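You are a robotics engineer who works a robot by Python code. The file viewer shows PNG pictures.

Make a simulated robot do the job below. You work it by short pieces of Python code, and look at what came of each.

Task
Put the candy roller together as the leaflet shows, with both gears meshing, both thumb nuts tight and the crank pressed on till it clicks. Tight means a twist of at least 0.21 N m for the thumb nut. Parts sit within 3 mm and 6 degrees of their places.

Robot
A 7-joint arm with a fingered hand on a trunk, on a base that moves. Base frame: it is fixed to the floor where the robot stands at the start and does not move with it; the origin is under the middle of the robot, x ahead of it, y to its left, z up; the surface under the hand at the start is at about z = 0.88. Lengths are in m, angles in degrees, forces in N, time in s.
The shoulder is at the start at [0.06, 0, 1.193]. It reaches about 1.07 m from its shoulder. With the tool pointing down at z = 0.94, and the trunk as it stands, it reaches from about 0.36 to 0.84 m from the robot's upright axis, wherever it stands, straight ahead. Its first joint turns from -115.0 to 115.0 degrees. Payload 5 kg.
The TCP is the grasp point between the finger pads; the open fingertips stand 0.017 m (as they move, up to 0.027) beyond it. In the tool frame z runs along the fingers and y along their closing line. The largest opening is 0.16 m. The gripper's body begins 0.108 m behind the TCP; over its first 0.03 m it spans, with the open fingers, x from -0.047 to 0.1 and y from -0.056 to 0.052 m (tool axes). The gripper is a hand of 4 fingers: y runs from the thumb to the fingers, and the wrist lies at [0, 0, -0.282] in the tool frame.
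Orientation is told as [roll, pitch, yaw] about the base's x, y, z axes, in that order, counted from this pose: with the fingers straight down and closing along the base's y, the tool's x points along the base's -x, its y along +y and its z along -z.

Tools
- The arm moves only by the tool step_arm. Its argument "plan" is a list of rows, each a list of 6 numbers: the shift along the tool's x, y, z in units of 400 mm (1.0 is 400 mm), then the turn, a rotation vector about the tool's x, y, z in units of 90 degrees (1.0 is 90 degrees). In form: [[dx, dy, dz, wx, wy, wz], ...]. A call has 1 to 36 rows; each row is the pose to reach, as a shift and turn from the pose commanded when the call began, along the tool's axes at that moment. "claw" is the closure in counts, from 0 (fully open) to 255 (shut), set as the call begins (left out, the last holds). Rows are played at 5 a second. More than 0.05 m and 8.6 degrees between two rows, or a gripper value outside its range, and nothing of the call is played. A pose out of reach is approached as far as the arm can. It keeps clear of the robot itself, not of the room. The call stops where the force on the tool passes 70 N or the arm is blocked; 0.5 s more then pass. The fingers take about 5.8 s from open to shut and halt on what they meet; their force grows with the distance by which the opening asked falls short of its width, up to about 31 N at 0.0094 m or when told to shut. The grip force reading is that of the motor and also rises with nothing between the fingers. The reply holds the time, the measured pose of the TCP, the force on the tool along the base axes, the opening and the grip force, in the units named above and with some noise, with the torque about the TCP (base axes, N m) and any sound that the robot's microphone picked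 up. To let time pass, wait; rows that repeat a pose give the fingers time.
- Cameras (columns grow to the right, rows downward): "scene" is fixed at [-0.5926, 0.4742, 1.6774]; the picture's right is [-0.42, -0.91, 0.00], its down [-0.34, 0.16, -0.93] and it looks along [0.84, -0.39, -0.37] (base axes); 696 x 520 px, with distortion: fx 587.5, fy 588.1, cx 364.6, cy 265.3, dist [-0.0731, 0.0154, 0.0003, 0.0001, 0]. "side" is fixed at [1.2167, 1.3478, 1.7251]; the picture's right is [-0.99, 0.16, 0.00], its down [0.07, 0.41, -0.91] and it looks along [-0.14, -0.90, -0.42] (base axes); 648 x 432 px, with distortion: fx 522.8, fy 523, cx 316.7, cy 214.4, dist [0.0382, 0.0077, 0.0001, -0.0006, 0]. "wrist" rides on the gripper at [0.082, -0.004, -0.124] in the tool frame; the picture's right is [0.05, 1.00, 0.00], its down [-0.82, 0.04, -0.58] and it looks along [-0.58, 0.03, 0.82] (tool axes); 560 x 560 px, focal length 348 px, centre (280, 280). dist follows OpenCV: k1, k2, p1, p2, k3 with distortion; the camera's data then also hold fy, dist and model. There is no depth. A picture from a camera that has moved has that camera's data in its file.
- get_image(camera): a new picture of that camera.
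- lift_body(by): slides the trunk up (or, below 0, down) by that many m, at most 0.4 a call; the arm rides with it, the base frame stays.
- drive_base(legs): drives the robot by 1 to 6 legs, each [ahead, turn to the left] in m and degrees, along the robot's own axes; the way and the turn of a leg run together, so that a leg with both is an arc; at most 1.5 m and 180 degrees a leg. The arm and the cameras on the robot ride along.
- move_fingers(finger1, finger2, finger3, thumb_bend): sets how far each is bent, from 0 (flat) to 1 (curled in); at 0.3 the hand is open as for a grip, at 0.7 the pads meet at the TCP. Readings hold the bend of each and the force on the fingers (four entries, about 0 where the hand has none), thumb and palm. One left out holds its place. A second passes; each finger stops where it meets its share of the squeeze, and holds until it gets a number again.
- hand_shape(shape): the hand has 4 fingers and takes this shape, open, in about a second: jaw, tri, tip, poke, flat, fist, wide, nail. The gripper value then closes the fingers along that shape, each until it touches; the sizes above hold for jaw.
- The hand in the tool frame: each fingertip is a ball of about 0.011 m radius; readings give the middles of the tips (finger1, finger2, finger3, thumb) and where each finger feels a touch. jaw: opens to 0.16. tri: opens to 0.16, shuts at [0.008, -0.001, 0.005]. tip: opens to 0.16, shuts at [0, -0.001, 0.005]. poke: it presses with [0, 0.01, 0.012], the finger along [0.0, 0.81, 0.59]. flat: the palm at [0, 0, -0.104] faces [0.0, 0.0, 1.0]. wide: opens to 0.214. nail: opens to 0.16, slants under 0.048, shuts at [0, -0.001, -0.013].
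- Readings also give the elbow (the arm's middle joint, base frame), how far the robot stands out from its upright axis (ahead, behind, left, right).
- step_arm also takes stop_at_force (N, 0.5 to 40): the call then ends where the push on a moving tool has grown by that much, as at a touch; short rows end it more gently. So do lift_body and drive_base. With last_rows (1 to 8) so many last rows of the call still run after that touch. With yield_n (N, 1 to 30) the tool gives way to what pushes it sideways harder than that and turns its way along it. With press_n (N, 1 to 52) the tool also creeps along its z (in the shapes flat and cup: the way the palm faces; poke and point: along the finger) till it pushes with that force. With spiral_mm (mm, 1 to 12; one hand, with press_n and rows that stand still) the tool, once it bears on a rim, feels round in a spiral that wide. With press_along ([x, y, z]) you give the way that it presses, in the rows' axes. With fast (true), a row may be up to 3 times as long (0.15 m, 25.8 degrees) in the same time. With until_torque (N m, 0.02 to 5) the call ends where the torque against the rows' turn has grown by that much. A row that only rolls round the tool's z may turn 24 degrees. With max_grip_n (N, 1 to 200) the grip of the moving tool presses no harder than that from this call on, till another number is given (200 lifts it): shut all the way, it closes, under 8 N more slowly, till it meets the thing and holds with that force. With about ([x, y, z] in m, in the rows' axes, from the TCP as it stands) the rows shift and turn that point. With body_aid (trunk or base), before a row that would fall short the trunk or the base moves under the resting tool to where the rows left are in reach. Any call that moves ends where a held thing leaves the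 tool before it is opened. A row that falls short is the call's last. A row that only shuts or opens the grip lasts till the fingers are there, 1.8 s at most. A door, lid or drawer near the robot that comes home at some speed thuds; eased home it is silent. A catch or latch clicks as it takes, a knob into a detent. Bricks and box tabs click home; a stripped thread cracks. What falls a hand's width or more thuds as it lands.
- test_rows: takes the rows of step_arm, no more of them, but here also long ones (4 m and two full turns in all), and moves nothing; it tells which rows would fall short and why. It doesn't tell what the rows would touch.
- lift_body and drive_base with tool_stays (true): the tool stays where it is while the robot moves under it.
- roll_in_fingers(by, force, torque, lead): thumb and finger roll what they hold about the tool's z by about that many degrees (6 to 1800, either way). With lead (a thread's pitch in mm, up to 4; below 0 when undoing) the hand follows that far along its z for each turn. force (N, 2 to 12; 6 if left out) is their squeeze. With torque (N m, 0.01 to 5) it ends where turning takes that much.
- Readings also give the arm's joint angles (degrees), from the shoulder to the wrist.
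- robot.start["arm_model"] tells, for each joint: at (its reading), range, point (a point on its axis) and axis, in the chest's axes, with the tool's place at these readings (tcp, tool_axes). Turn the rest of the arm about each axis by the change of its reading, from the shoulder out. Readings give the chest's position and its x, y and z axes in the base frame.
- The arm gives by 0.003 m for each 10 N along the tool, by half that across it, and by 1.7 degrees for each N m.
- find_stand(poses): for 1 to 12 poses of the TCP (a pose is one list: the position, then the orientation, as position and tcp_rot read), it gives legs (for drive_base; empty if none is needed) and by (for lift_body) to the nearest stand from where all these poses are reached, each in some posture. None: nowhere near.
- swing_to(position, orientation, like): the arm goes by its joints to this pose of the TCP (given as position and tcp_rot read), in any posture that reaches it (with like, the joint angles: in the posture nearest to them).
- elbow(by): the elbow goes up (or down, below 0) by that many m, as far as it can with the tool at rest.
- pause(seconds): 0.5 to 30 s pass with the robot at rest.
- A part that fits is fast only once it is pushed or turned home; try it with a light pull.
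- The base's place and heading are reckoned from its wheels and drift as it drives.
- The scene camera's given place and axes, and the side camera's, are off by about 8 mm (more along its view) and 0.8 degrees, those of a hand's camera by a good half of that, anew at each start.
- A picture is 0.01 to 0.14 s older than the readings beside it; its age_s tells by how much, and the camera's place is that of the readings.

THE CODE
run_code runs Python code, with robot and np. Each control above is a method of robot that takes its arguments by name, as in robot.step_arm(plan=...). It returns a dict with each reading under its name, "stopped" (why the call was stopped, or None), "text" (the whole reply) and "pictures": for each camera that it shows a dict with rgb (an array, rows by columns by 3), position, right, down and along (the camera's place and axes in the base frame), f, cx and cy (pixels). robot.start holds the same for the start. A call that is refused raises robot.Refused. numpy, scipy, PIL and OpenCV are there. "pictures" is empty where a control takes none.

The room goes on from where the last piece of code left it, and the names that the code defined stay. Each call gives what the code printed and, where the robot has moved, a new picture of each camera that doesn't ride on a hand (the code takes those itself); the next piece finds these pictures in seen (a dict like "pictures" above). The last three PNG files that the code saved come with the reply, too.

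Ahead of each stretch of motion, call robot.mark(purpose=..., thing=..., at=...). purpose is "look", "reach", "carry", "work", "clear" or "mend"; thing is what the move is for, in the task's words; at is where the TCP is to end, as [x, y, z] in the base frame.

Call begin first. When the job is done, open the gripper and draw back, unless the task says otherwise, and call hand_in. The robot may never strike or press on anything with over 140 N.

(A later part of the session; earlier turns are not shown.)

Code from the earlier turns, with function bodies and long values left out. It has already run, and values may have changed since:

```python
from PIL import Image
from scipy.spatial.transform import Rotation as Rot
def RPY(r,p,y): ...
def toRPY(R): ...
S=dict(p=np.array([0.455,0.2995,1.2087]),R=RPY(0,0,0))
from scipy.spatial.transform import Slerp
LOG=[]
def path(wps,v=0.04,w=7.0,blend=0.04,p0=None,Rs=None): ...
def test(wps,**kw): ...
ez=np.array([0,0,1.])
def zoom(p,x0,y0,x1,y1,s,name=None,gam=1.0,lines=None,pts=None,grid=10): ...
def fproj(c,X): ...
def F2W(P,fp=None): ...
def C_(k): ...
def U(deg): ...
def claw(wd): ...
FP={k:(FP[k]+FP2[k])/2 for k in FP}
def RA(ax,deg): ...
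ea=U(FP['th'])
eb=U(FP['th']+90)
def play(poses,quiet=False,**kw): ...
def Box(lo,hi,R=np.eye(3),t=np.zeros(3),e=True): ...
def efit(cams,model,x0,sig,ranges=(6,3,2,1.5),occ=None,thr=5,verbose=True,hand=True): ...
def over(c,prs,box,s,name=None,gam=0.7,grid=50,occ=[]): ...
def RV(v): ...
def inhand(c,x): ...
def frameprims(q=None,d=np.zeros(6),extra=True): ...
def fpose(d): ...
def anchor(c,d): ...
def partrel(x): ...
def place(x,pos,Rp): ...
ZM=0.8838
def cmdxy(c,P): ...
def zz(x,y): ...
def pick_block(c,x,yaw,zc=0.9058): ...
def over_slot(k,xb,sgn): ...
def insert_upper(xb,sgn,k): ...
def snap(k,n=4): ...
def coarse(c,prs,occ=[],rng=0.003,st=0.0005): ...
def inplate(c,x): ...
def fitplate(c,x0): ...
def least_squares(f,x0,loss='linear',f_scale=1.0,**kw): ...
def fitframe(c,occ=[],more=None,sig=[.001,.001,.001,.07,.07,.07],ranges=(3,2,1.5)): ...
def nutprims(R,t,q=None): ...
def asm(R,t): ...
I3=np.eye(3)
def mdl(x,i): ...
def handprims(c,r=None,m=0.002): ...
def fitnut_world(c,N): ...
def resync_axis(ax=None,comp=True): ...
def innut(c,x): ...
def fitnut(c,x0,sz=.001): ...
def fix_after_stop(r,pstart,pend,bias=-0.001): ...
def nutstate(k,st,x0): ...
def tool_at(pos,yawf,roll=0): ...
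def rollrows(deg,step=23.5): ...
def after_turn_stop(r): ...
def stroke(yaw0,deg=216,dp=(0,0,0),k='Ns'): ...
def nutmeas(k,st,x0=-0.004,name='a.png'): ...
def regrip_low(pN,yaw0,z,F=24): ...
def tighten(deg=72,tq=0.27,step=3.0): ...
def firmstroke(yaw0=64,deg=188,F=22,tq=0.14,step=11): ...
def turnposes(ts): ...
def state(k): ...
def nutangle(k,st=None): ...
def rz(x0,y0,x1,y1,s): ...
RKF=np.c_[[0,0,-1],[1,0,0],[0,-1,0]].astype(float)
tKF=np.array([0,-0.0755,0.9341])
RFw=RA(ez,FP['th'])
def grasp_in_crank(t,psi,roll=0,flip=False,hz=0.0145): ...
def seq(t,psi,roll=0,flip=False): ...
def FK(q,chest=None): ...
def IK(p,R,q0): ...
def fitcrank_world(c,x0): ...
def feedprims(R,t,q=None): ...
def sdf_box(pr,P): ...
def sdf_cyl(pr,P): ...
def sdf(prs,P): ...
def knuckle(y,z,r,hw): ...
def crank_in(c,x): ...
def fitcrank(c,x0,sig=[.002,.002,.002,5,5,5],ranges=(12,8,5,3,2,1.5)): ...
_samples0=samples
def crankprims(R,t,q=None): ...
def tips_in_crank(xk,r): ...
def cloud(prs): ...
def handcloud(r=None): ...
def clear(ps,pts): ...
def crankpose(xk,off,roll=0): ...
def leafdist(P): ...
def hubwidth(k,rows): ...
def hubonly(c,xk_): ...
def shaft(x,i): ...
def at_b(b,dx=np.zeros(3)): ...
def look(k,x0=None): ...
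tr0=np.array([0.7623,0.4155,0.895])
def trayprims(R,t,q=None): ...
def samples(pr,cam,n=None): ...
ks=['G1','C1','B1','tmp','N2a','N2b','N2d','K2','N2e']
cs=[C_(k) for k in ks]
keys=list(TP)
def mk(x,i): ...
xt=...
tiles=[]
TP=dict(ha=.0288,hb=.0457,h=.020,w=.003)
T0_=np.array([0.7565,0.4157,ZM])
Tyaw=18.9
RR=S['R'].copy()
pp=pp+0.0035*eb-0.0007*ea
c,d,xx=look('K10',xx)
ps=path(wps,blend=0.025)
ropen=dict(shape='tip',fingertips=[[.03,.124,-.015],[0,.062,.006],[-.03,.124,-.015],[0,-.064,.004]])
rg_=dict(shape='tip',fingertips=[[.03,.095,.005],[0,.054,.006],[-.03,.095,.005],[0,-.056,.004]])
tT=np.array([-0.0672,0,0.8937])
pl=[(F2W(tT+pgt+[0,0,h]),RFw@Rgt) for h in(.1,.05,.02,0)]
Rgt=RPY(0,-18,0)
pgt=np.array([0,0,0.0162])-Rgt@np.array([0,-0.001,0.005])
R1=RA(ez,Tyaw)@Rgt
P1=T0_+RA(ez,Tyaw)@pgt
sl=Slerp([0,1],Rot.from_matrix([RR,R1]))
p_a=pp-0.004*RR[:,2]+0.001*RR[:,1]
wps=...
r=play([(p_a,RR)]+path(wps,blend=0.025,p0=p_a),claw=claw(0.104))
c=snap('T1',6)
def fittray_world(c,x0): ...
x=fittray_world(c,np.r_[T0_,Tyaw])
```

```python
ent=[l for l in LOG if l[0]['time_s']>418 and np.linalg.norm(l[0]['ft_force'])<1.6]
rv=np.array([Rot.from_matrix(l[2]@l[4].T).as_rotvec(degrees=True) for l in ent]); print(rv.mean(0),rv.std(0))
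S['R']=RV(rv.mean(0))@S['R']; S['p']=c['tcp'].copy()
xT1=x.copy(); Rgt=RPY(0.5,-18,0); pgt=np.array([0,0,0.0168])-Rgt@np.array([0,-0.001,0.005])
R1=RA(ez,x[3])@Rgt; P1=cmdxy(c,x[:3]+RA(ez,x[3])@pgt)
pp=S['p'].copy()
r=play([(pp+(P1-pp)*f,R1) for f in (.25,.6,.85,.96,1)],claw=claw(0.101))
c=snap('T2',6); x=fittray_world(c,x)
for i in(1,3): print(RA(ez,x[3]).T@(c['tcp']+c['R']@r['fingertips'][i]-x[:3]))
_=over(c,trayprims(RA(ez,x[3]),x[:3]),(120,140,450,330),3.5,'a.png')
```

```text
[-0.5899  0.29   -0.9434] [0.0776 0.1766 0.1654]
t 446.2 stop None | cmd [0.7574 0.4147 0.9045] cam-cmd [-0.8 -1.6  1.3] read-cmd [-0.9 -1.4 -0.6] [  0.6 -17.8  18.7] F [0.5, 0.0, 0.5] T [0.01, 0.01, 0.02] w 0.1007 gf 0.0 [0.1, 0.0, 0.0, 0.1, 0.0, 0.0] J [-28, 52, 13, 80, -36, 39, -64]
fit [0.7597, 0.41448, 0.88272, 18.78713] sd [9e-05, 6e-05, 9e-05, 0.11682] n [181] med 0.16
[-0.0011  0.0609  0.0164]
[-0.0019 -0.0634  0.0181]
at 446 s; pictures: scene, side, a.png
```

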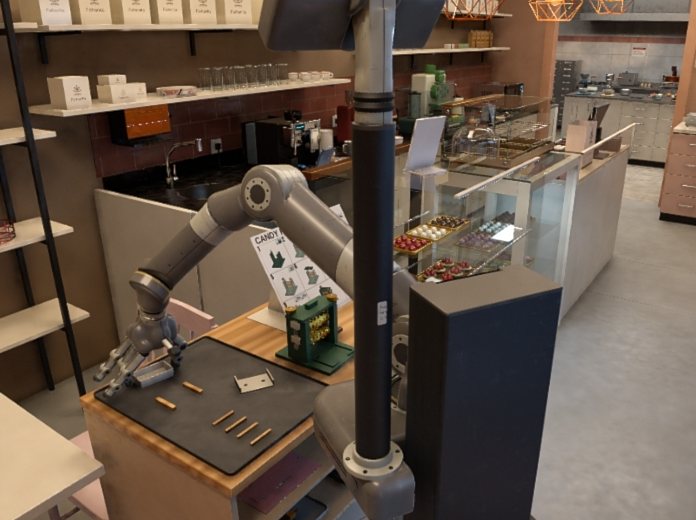

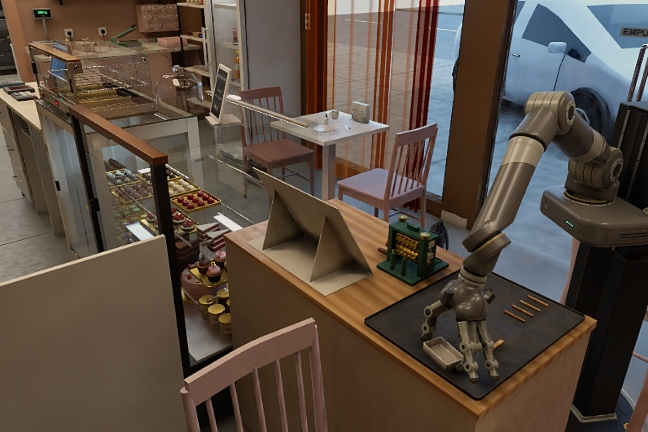

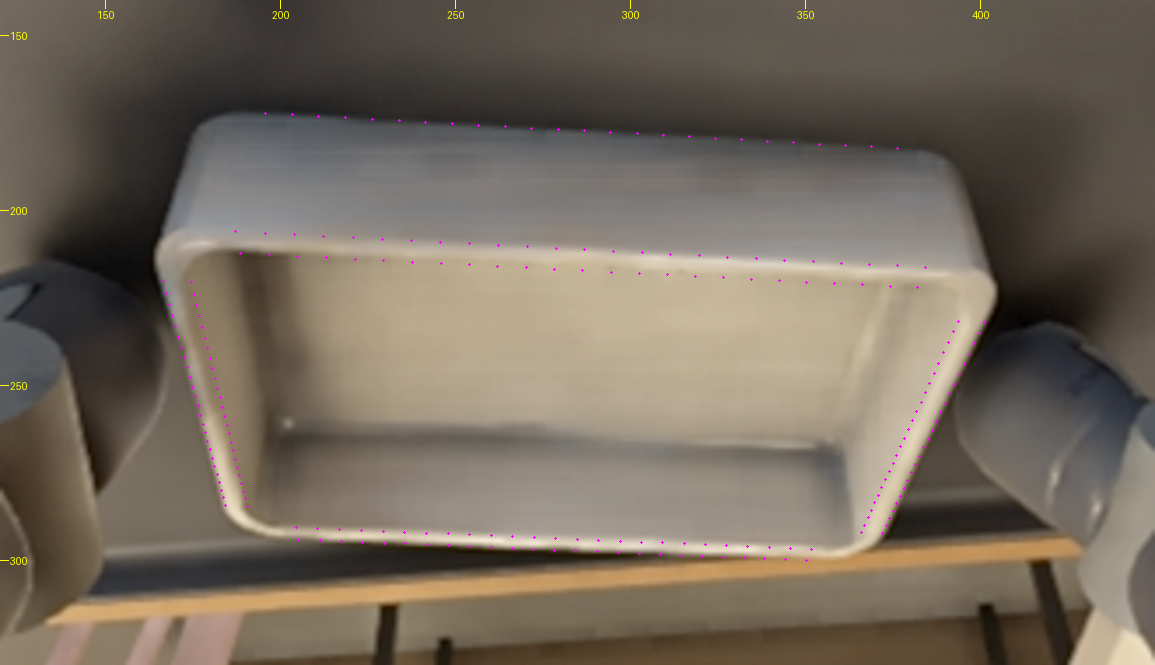

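```python
pn=S['p']+0.0013*U(18.8)+[0,0,-0.0009]
r=play([(pn,R1),(pn,R1)],claw=255,max_grip_n=16)
if r['finger_force']<8: r=play([(pn,R1)],claw=255,max_grip_n=16)
c=snap('T3',6); x=fittray_world(c,x); xt0=np.r_[c['R'].T@(x[:3]-c['tcp']),Rot.from_matrix(c['R'].T@RA(ez,x[3])).as_rotvec(degrees=True)]
def fitheld(c,prims,x0,sig=[.002,.002,.002,3,3,3],ranges=(8,5,3,2,1.5),pivz=.016):
    R_0=RV(x0[3:6]); piv=np.array([0,0,pivz]); t0=np.array(x0[:3])+R_0@piv
    def conv(y): R=RV(y[3:6])@R_0; return np.r_[t0+y[:3]-R@piv,Rot.from_matrix(R).as_rotvec(degrees=True)]
    return conv(efit([c],lambda y,i:prims(*inhand(c,conv(y))),np.zeros(6),sig,ranges=ranges))
if r['finger_force']>8:
    robot.mark(purpose='carry',thing='tray',at=F2W(tT+pgt).tolist())
    r=play([(pn+[0,0,h],R1) for h in (.003,.010,.022)])
    c=snap('T4',6); xt1=fitheld(c,trayprims,xt0); print(tips_in_crank(xt1,r),toRPY(RV(xt1[3:]).T))
    _=over(c,trayprims(*inhand(c,xt1)),(120,140,450,330),3.5,'a.png')
```

```text
t 447.1 stop None | cmd [0.7586 0.4151 0.9036] cam-cmd [ 0.9 -0.9  2.5] read-cmd [ 1.  -0.2 -0. ] [  0.6 -17.9  18.8] F [-0.6, 0.2, 0.4] T [-0.02, -0.01, 0.01] w 0.0894 gf 4.8 [0.0, 1.1, 0.0, 0.1, 0.7, 0.0] J [-28, 52, 13, 80, -36, 39, -64]
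   >> ['touch: [-, [0.0003, 0.0442, 0.0059], -, [-0.0004, -0.0451, 0.0039]]']
t 447.8 stop None | cmd [0.7586 0.4151 0.9036] cam-cmd [ 1.  -1.2  2.3] read-cmd [ 1.1 -0.5 -0.2] [  0.6 -17.9  18.8] F [0.1, -0.3, 0.5] T [0.03, -0.02, -0.01] w 0.0832 gf 16.4 [0.0, 16.7, 0.0, 0.0, 16.7, 0.0] J [-28, 52, 13, 80, -36, 39, -64]
   >> ['mean force: [-0.01, 0.01, 0.17]', 'touch: [-, [-0.0005, 0.0432, 0.006], -, [-0.0002, -0.0473, 0.0037]]']
fit [0.76118, 0.41365, 0.88332, 19.10038] sd [0.00011, 0.00012, 0.00013, 0.11083] n [142] med 0.11
t 448.9 stop None | cmd [0.7586 0.4151 0.9256] cam-cmd [-0.1 -2.9  0.1] read-cmd [-0.6 -1.5  0.5] [  0.6 -17.9  18.8] F [0.1, 0.0, -1.1] T [-0.01, 0.0, 0.0] w 0.0834 gf 15.9 [0.1, 15.8, 0.1, 0.1, 15.8, 0.1] J [-28, 50, 13, 80, -36, 41, -66]
   >> ['touch: [-, [0.0, 0.0425, 0.0062], -, [-0.0006, -0.0473, 0.0044]]']
fit [0.00052, -0.00022, -0.00069, 0.38148, 0.47904, 0.10813] sd [8e-05, 8e-05, 0.00014, 0.25385, 0.11416, 0.13657] n [144] med 0.1
[array([0.0011, 0.0527, 0.0155]), array([ 0.0014, -0.054 ,  0.0167])] [  0.9042 -18.4094  -0.2397]
at 449 s; pictures: scene, side, a.png
```

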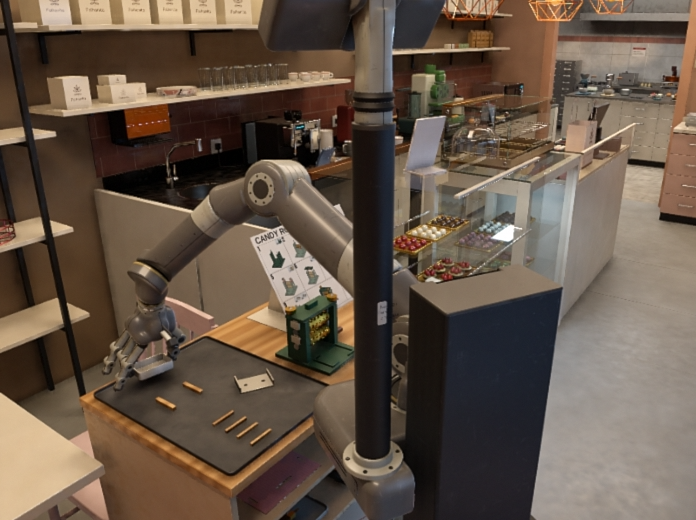

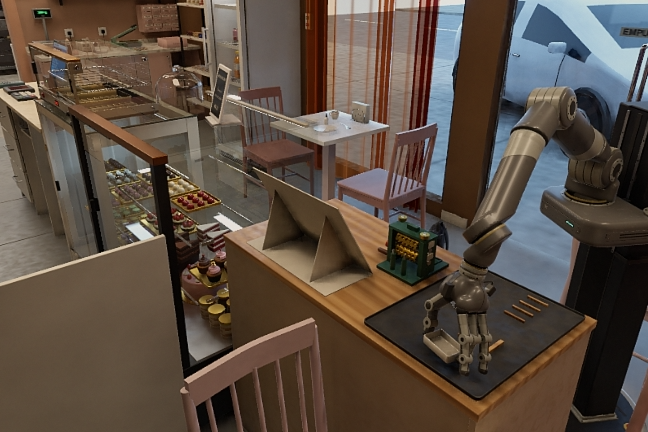

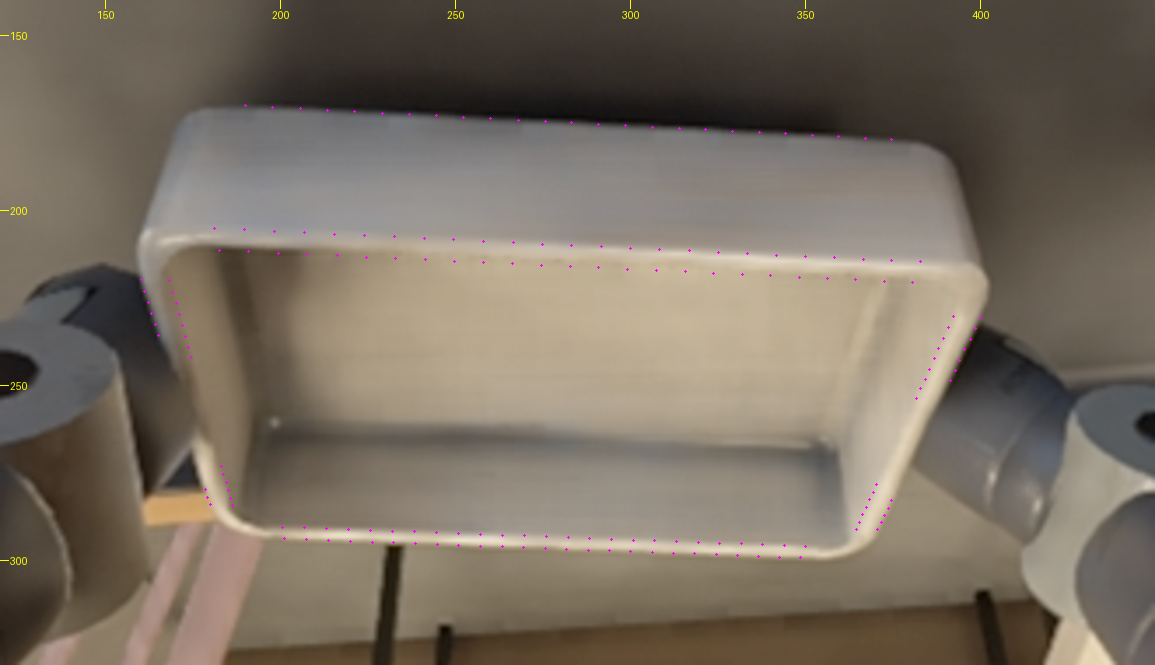

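```python
def trayprims(R,t,q=None):
    q=q or TP; a,b,h=q['ha'],q['hb'],q['h']; e=.005
    L=[Box([-a,-b+e,0],[a,b-e,h],R,t),Box([-a+e,-b,0],[a-e,b,h],R,t)]; L[0]['only']=1; L[1]['only']=0
    return L
def heldpose(xh,pos,Rpart=I3): Rn=RFw@Rpart@RV(xh[3:]).T; return F2W(pos)-Rn@xh[:3],Rn
xt1=fitheld(c,trayprims,xt1); print(tips_in_crank(xt1,r),toRPY(RV(xt1[3:]).T))
Ph,Rh=heldpose(xt1,tT+[-0.002,0,.014])
wps=[(S['p']+[-0.02,-0.03,.03],S['R']),(heldpose(xt1,[-0.10,0.15,0.94])[0],Rh),(heldpose(xt1,[-0.085,0.02,0.935])[0],Rh),(Ph,Rh)]
ps=path(wps,v=0.035,blend=0.03); print(test(wps,v=0.035,blend=0.03))
cl=np.c_[clear(ps,handcloud()),clear(ps,cloud(trayprims(RV(xt1[3:]),xt1[:3])))]; print(cl)
if cl[:-3,0].min()>0.012 and cl[:-3,3].min()>0.012:
    r=play(ps)
    def looktray(k,x0):
        c=snap(k,6); xx=fitheld(c,trayprims,x0,ranges=(5,3,2,1.5)); occ=trayprims(*inhand(c,xx)); dd=fitframe(c,occ,more=asm,sig=[.002,.002,.002,.3,.3,.3]); anchor(c,dd)
        pf,Rf_=partrel(xx); print('tray in frame',pf,'rot err',Rot.from_matrix(Rf_).as_rotvec(degrees=True))
        Image.fromarray(np.vstack([over(c,frameprims(FP,dd)+asm(*fpose(dd))+occ,(80,100,490,340),3),zoom(c,80,100,490,340,3,gam=.7,grid=50)])).save('a.png'); return c,dd,xx
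    c,d,xt2=looktray('T5',xt1)
```

```text
fit [-0.00011, -7e-05, 0.00028, -0.14426, 0.03209, -0.03234] sd [9e-05, 9e-05, 0.00015, 0.28502, 0.1267, 0.1381] n [97] med 0.06
[array([0.001 , 0.0528, 0.0156]), array([ 0.0011, -0.054 ,  0.0171])] [  0.7708 -18.4411  -0.2742]
every row is in reach
fingertips at the last pose, as now bent (base frame): [[0.572, 0.035, 0.916], [0.62, 0.012, 0.923], [0.62, 0.065, 0.935], [0.676, -0.079, 0.923]]
[[0.223 0.024 0.282 0.25  0.03  0.319]
 [0.209 0.039 0.271 0.231 0.045 0.308]
 [0.184 0.044 0.257 0.206 0.051 0.295]
 [0.154 0.045 0.245 0.181 0.051 0.281]
 [0.125 0.045 0.234 0.159 0.052 0.267]
 [0.099 0.046 0.227 0.141 0.052 0.254]
 [0.077 0.046 0.222 0.124 0.053 0.242]
 [0.059 0.047 0.221 0.105 0.054 0.234]
 [0.044 0.047 0.22  0.088 0.054 0.229]
 [0.03  0.048 0.221 0.073 0.055 0.227]
 [0.024 0.048 0.225 0.059 0.055 0.229]
 [0.042 0.049 0.232 0.052 0.056 0.234]
 [0.049 0.049 0.232 0.048 0.056 0.233]
 [0.042 0.048 0.217 0.036 0.055 0.215]
 [0.041 0.047 0.199 0.032 0.053 0.193]
 [0.04  0.045 0.184 0.028 0.052 0.175]
 [0.03  0.036 0.168 0.02  0.043 0.156]
 [0.016 0.024 0.153 0.014 0.03  0.14 ]
 [0.01  0.017 0.147 0.01  0.024 0.133]]
t 453.2 stop None | cmd [ 0.6447 -0.0315  0.9284] cam-cmd [ 2.6 -0.9  0.2] read-cmd [ 1.3 -2.3 -0.5] [  0.7 -18.6  31.3] F [-0.3, 0.6, -0.6] T [-0.02, 0.01, 0.0] w 0.0967 gf 16.3 [0.0, 14.8, 0.0, 0.1, 14.8, 0.0] J [42, 31, 35, 126, -19, 18, -126]
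   >> ['touch: [-, [0.0005, 0.0434, 0.0059], -, [0.0002, -0.0468, 0.0048]]']
fit [0.00017, -0.0002, -0.00083, 0.82357, -0.30925, 0.05408] sd [9e-05, 0.0001, 0.00016, 0.29707, 0.15503, 0.1424] n [96] med 0.08
fit [0.00061, 0.00095, 0.00091, -0.03634, 0.34468, 0.08136] sd [8e-05, 6e-05, 4e-05, 0.06822, 0.08979, 0.0639] n [761] med 0.19
tray in frame [-0.0695 -0.0027  0.907 ] rot err [-0.9568 -0.7336 -0.5789]
at 453 s; pictures: scene, side, a.png
```

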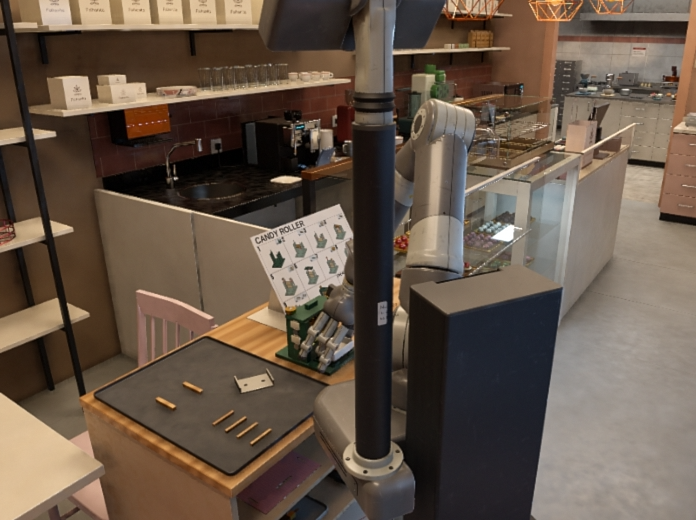

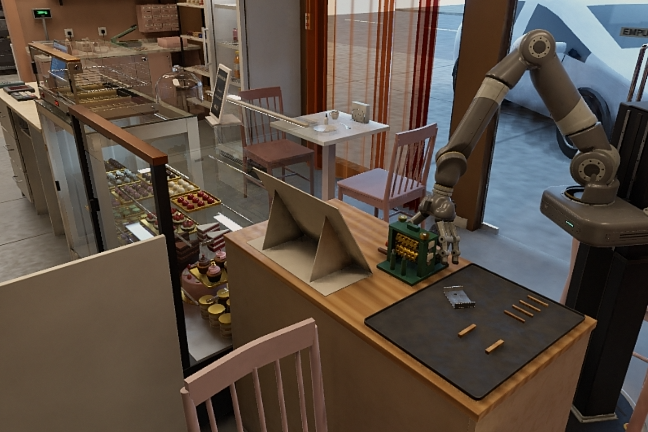

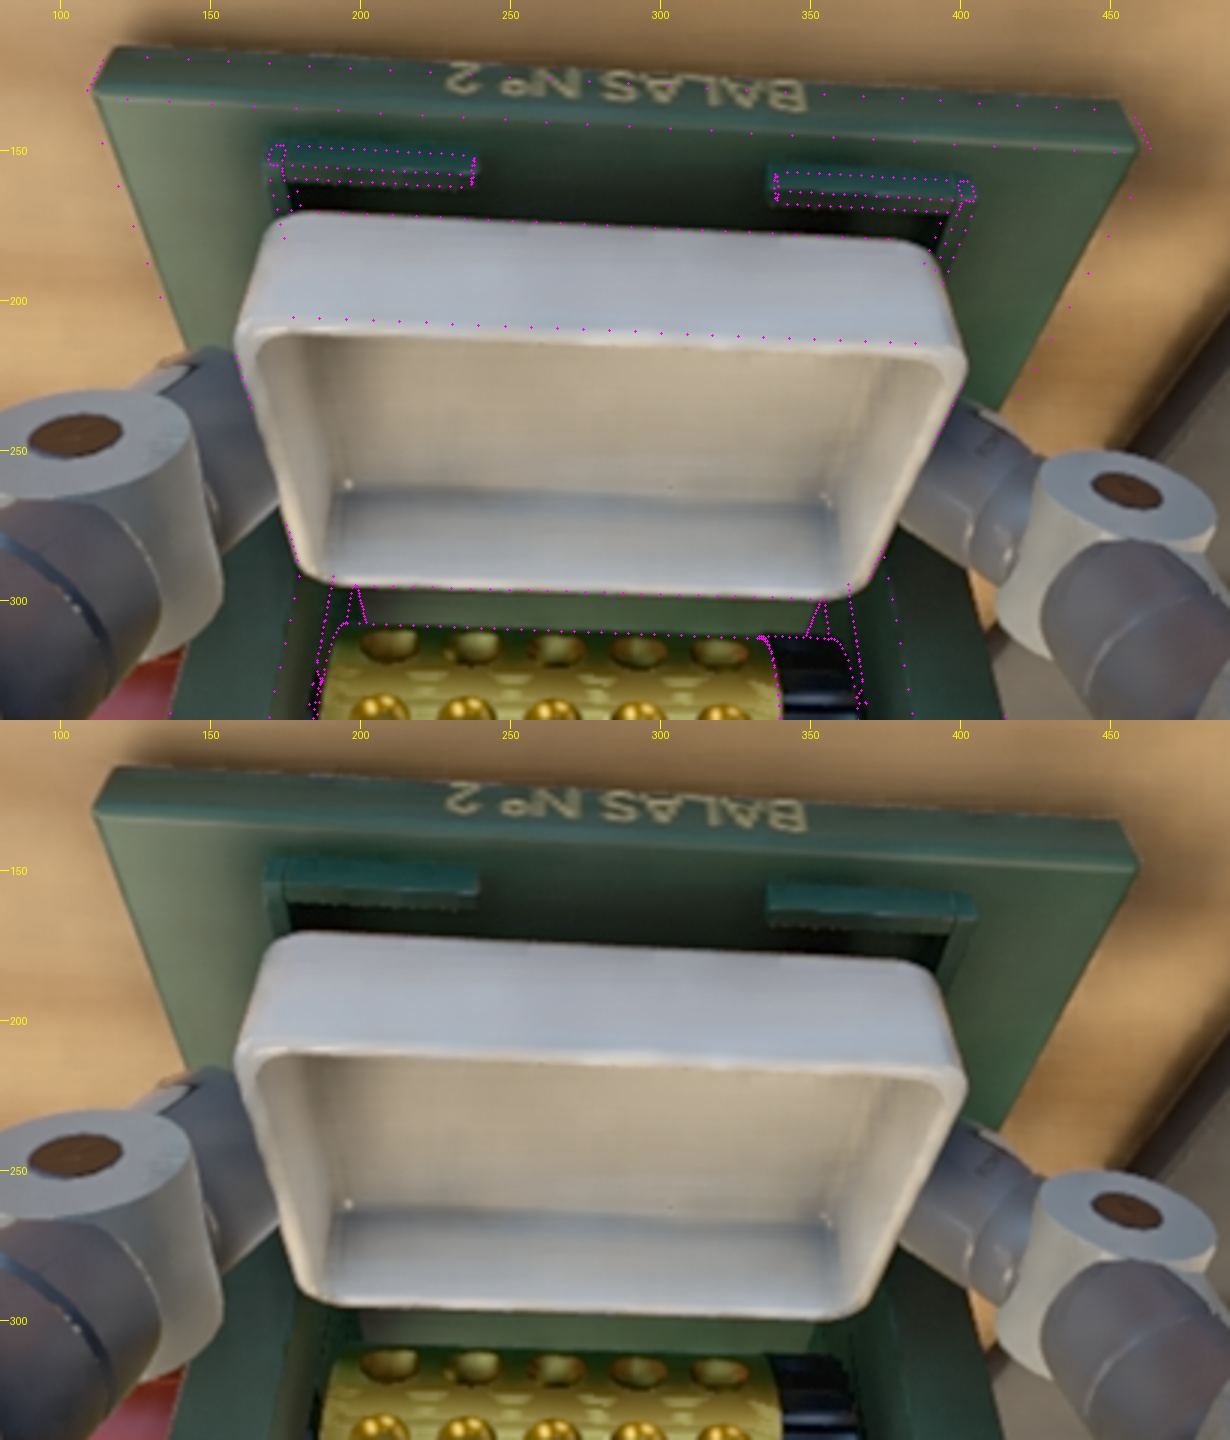

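```python
xtu=np.r_[(xt1[:3]+xt2[:3])/2,Rot.from_matrix([RV(xt1[3:]),RV(xt2[3:])]).mean().as_rotvec(degrees=True)]
ps=[place(xtu,tT+[0,0,h],I3) for h in (.0105,.0068)]
r=play(ps)
c,d,xt3=looktray('T6',xtu); print(partrel(xtu)[0])
Rf,tf=fpose(d)
def ridge(x,i):
    R=Rf@RA(ez,x[3]); t=tf+Rf@np.array([-0.0672+x[0],x[1],x[2]]); ha=0.02964; hb=x[4]; L=[]
    for sb in(1,-1): L+=[Box([-ha-.002,sb*hb,.8937],[ha+.002,sb*(hb+.0025),.8982],R,t),Box([-ha-.0025,sb*.0205,.8937],[-ha,sb*hb,.8982],R,t)]
    return L
xr=efit([c],ridge,[0,0,0,0,.0465],[.001,.001,.0003,.5,.0005],ranges=(3,2,1.5),occ=lambda i:trayprims(*inhand(c,xt3)),thr=3)
_=over(c,ridge(xr,0)+trayprims(*inhand(c,xt3)),(140,135,420,215),5,'b.png')
```

```text
t 454.0 stop None | cmd [ 0.6454 -0.0283  0.9223] cam-cmd [ 1.3 -0.8 -0.4] read-cmd [ 1.  -1.  -1.1] [  1.5 -18.   31.5] F [0.0, -0.3, 0.1] T [0.02, 0.01, -0.03] w 0.0967 gf 16.2 [0.0, 14.8, 0.0, 0.0, 14.8, 0.0] J [41, 32, 34, 125, -19, 18, -126]
   >> ['touch: [-, [-0.0002, 0.043, 0.0058], -, [-0.0006, -0.0467, 0.004]]']
fit [-0.0, -9e-05, -0.00034, 0.44484, -0.14633, 0.01552] sd [9e-05, 0.0001, 0.00016, 0.30474, 0.15043, 0.14582] n [99] med 0.08
fit [-7e-05, 8e-05, 0.00063, 0.02799, 0.39909, -0.15701] sd [8e-05, 6e-05, 4e-05, 0.05956, 0.0858, 0.05437] n [654] med 0.19
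tray in frame [-0.0664  0.0005  0.9007] rot err [-0.3698 -0.1712  0.111 ]
[-0.0663  0.0007  0.9004]
fit [0.00055, -0.00025, 1e-05, 0.51538, 0.04669] sd [0.0002, 9e-05, 0.00027, 0.07652, 0.00014] n [133] med 0.1
at 454 s; pictures: scene, side, a.png, b.png
```

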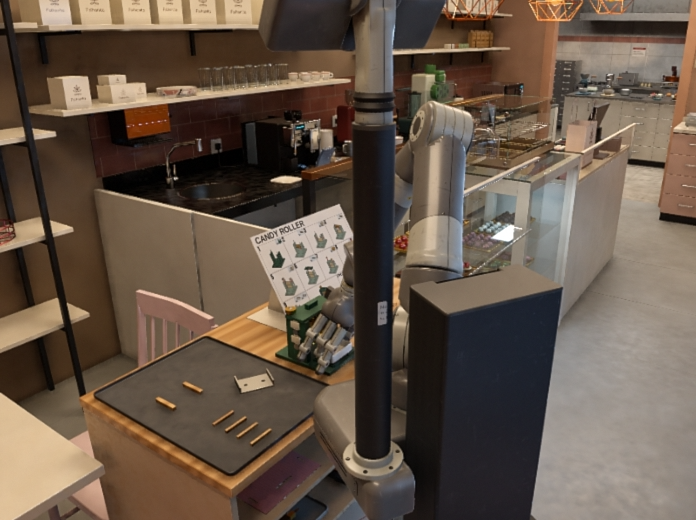

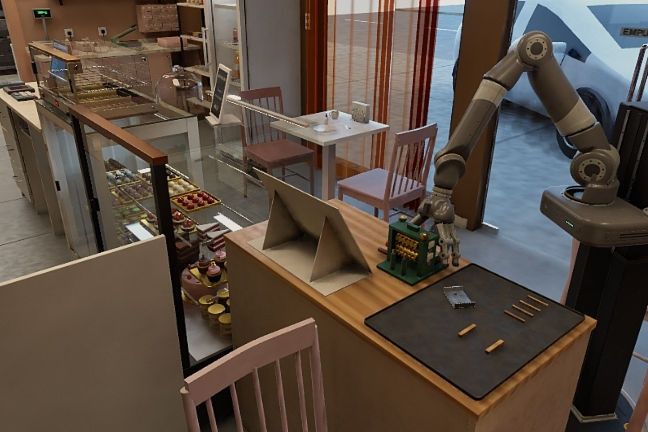

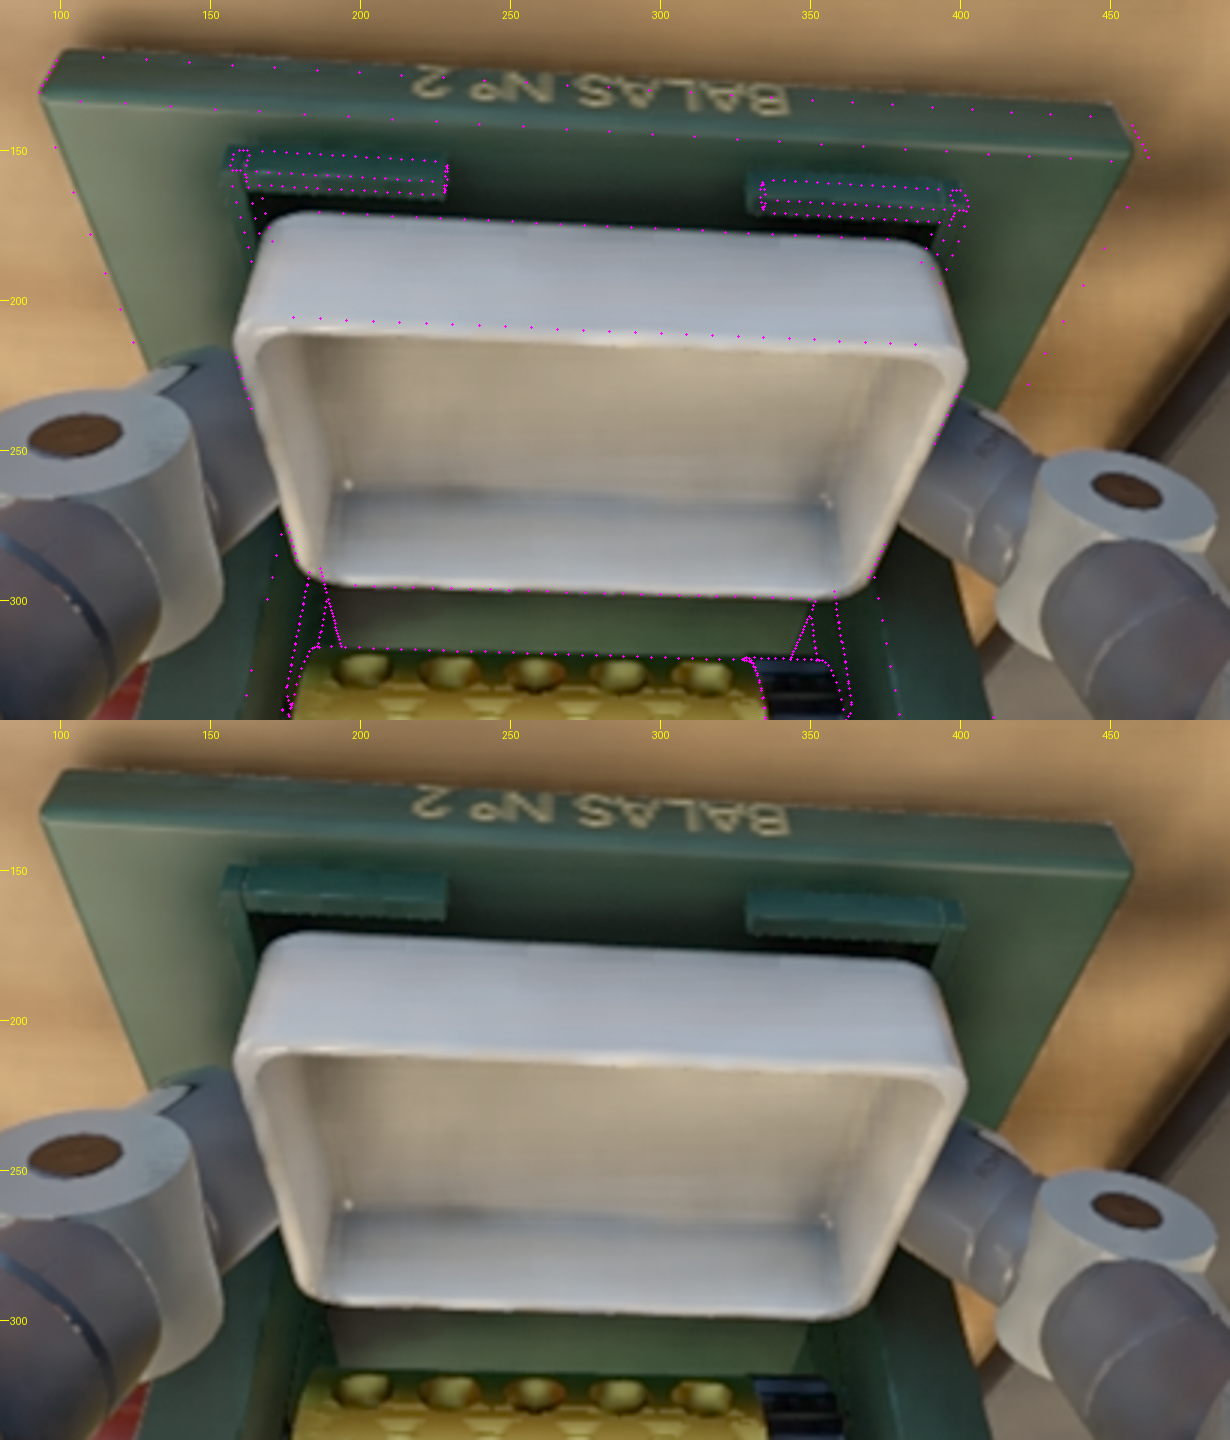

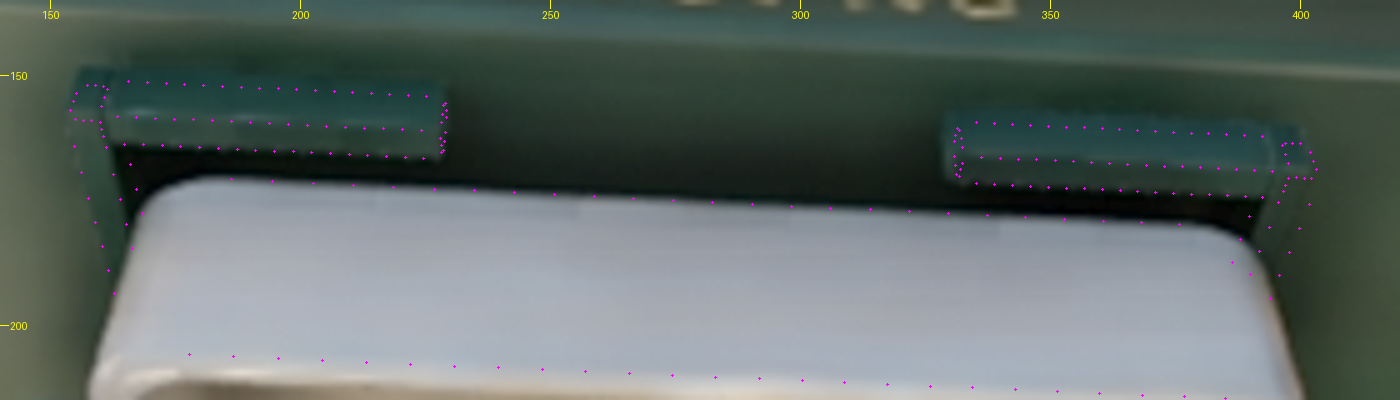

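```python
tT2=np.array([-0.0668,-0.0005,0.8937])
ps=[place(xtu,tT2+[0,0,h],RA(ez,0.4)) for h in (.0055,.0035,.0015,0,-.001)]
r=play(ps,stop_at_force=3); fix_after_stop(r,ps[0][0],ps[-1][0])
c,d,xt4=looktray('T7',xtu)
```

```text
t 455.7 stop stopped in row 5: the force on the tool changed by as much as was asked; the commanded pose now lies on the row's line, as far along as the tool got | cmd [ 0.6457 -0.0296  0.9146] cam-cmd [ 1.  -0.9  0.9] read-cmd [ 1.4 -0.8  1.6] [  1.5 -17.9  32. ] F [0.7, 0.2, 1.6] T [-0.04, 0.06, 0.03] w 0.0967 gf 15.9 [0.0, 14.8, 0.0, 0.1, 14.9, 0.0] J [41, 33, 34, 125, -20, 18, -126]
   >> ['touch: [-, [0.0001, 0.0433, 0.0049], -, [0.0003, -0.0469, 0.0034]]']
fit [-0.00037, -0.0001, -0.00077, 0.37157, 4.76045, 0.08481] sd [9e-05, 0.0001, 0.00016, 0.26599, 0.15488, 0.1398] n [91] med 0.11
fit [0.0002, 0.0001, 5e-05, -0.00737, 0.18478, 0.27243] sd [7e-05, 6e-05, 4e-05, 0.06535, 0.08337, 0.05567] n [682] med 0.18
tray in frame [-0.0685  0.0001  0.8961] rot err [-0.1519  5.0117  0.1736]
at 456 s; pictures: scene, side, a.png
```

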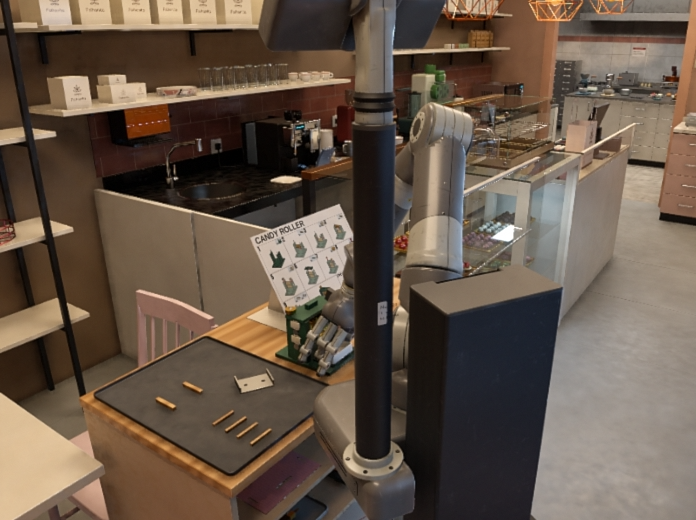

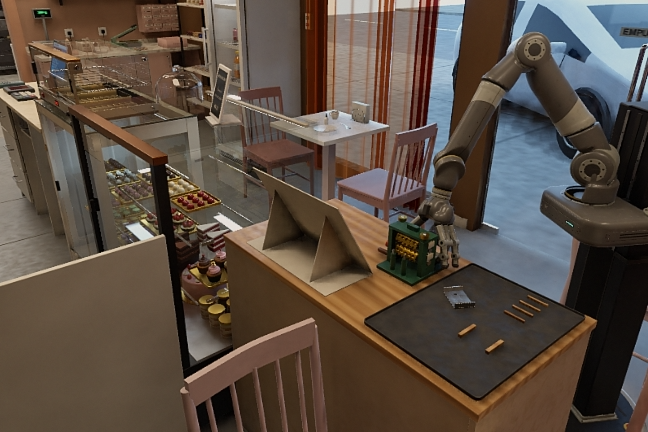

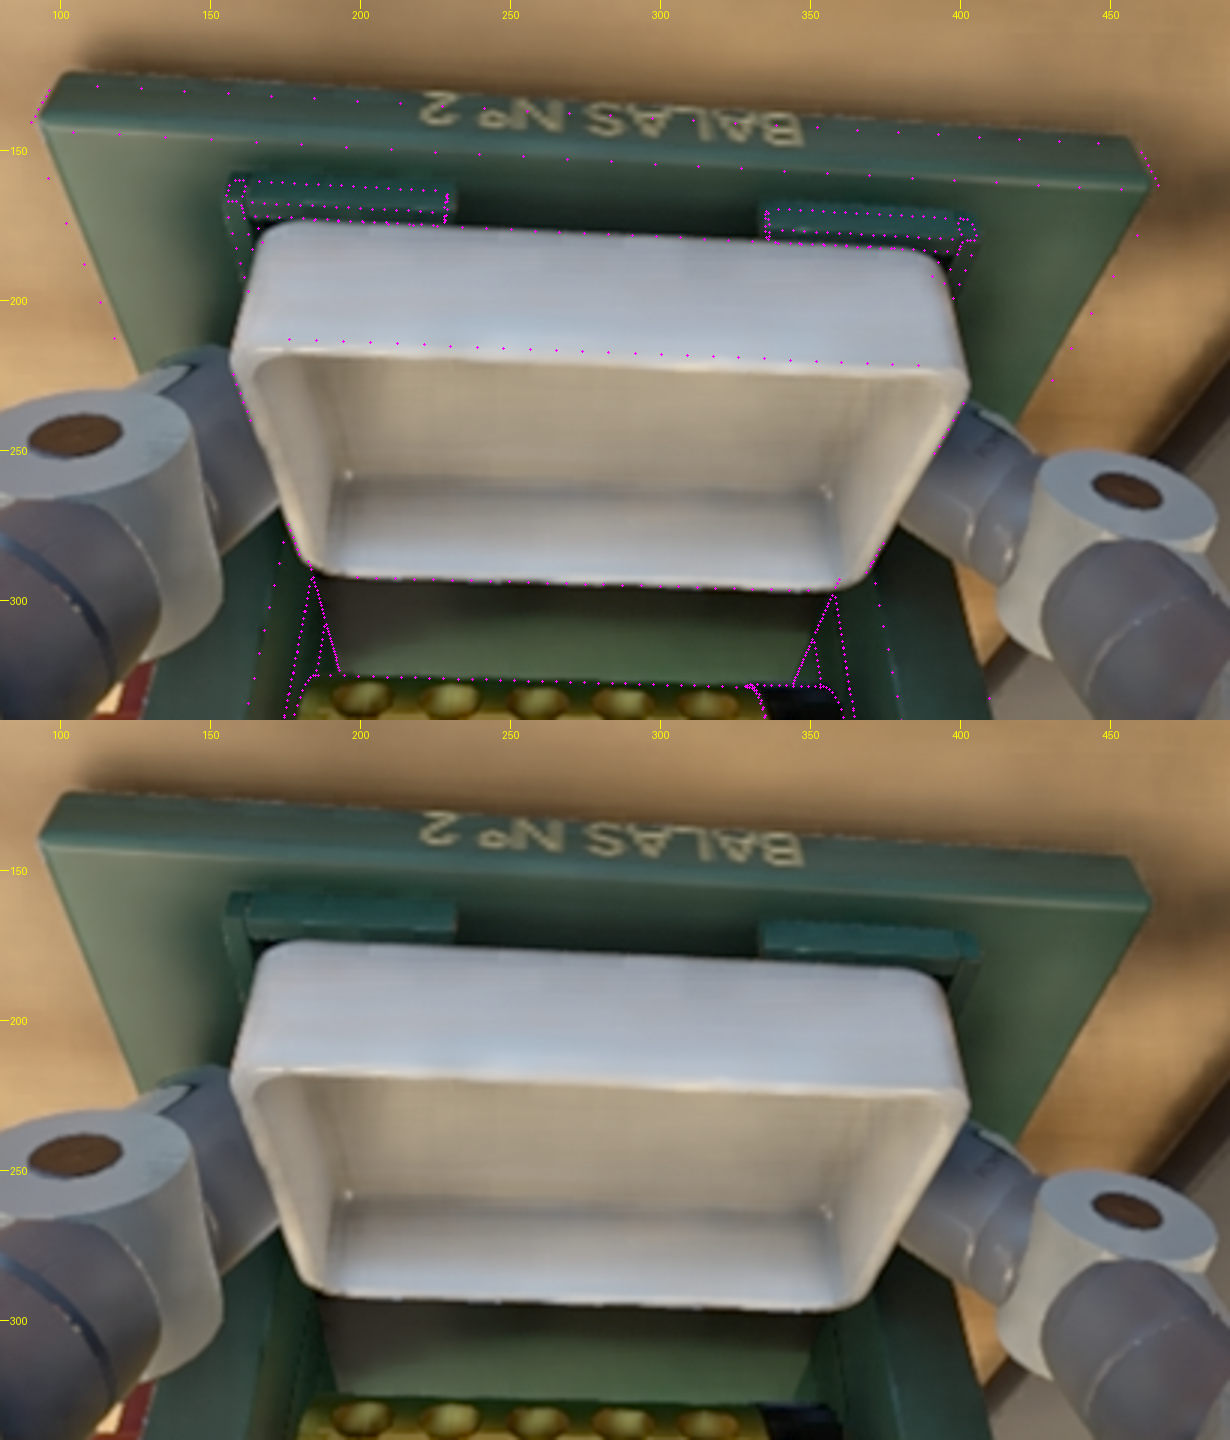

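```python
pp=S['p'].copy(); RR=S['R'].copy()
robot.mark(purpose='mend',thing='tray',at=(pp+0.002*ea+[0,0,-.002]).tolist())
r=play([(pp+da*ea+[0,0,dz],RR) for da,dz in((.0012,0),(.0025,-.0003),(.0028,-.001),(.0018,-.002))])
c,d,xt4=looktray('T8',xtu)
```

```text
t 456.7 stop None | cmd [ 0.6472 -0.0286  0.9139] cam-cmd [ 1.3 -0.5  2. ] read-cmd [ 1.4 -0.5  2.8] [  1.5 -18.   31.9] F [-0.4, 1.0, 2.6] T [-0.03, 0.03, 0.03] w 0.0968 gf 16.0 [0.0, 15.4, 0.0, 0.1, 15.0, 0.0] J [41, 33, 34, 125, -20, 18, -126]
   >> ['touch: [-, [0.0002, 0.0436, 0.0059], -, [0.0003, -0.0473, 0.0049]]']
fit [-0.00048, 1e-05, -0.00083, 0.31655, 5.59473, 0.20486] sd [9e-05, 0.0001, 0.00015, 0.25879, 0.14994, 0.13731] n [90] med 0.1
fit [0.00022, 0.00052, 0.00049, -0.20875, 0.24292, -0.15866] sd [7e-05, 7e-05, 4e-05, 0.06093, 0.07722, 0.05179] n [681] med 0.2
tray in frame [-0.0665 -0.0001  0.8952] rot err [0.0408 5.5225 0.4654]
at 457 s; pictures: scene, side, a.png
```

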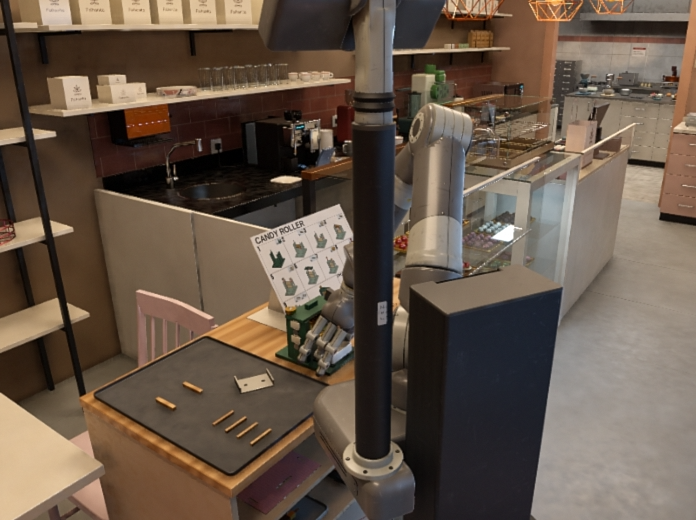

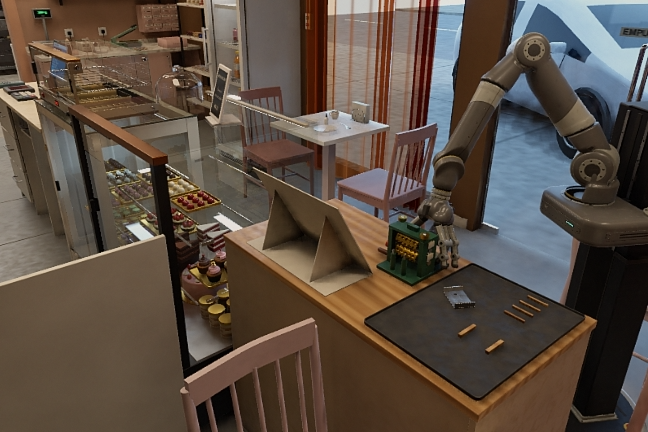

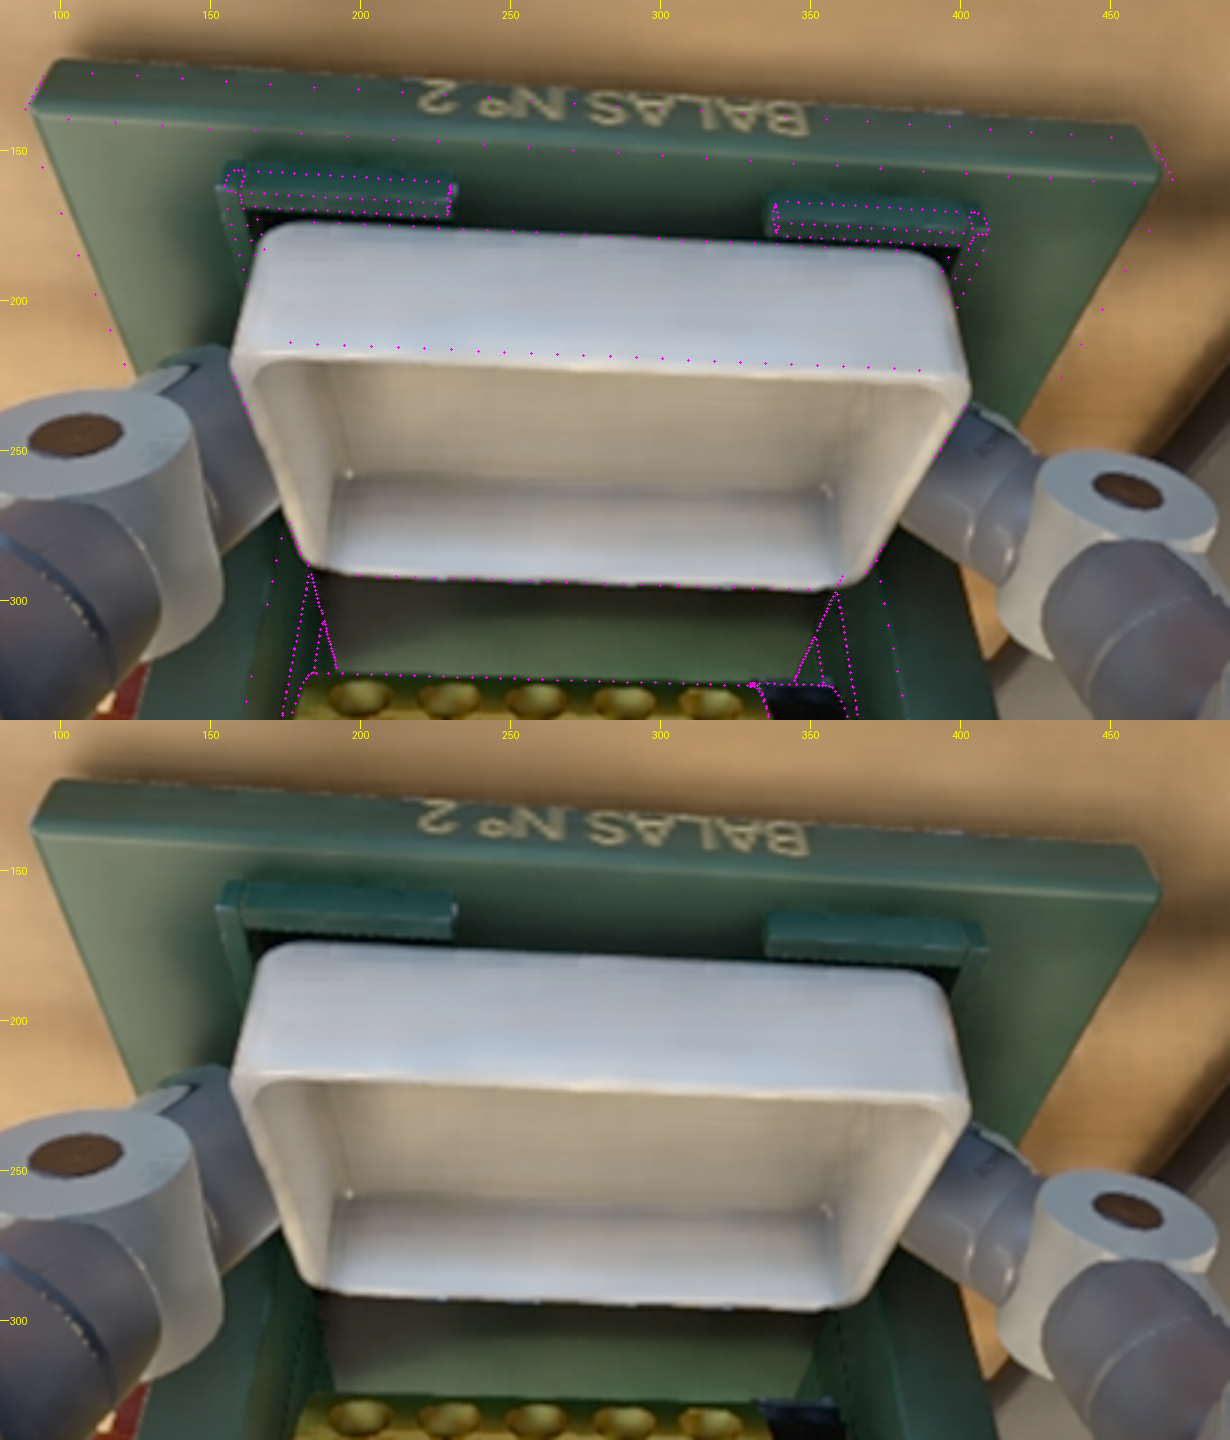

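```python
pp=S['p'].copy()
ps=[(pp+da*ea,RR) for da in(.001,.002,.003)]
r=play(ps,stop_at_force=3); fix_after_stop(r,pp,ps[-1][0]); print('F frame',RFw.T@np.array(r['ft_force']),RFw.T@np.array(r['ft_torque']))
c,d,xt4=looktray('T9',xtu)
```

```text
t 457.9 stop stopped in row 3: the force on the tool changed by as much as was asked; the commanded pose now lies on the row's line, as far along as the tool got | cmd [ 0.6498 -0.0271  0.9139] cam-cmd [ 0.1 -2.3  1.6] read-cmd [-0.4 -2.1  0.9] [  1.3 -18.1  31.9] F [-0.6, 0.1, 0.3] T [-0.03, -0.02, -0.04] w 0.0969 gf 15.8 [0.0, 15.3, 0.0, 0.0, 16.2, 0.0] J [40, 33, 34, 125, -20, 18, -125]
   >> ['touch: [-, [0.001, 0.0422, 0.0063], -, [0.0007, -0.0473, 0.0051]]']
F frame [-0.4576  0.4008  0.3   ] [-0.036  -0.0012 -0.04  ]
fit [-0.00022, -2e-05, -0.00027, 0.41282, 0.38126, 0.07987] sd [9e-05, 0.0001, 0.00017, 0.31418, 0.15264, 0.15864] n [96] med 0.11
fit [0.00027, 0.00057, 3e-05, -0.15146, 0.22961, -0.26432] sd [8e-05, 7e-05, 4e-05, 0.05914, 0.0792, 0.05508] n [659] med 0.19
tray in frame [-0.0641 -0.0009  0.8943] rot err [-0.2765  0.2844  0.4684]
at 458 s; pictures: scene, side, a.png
```

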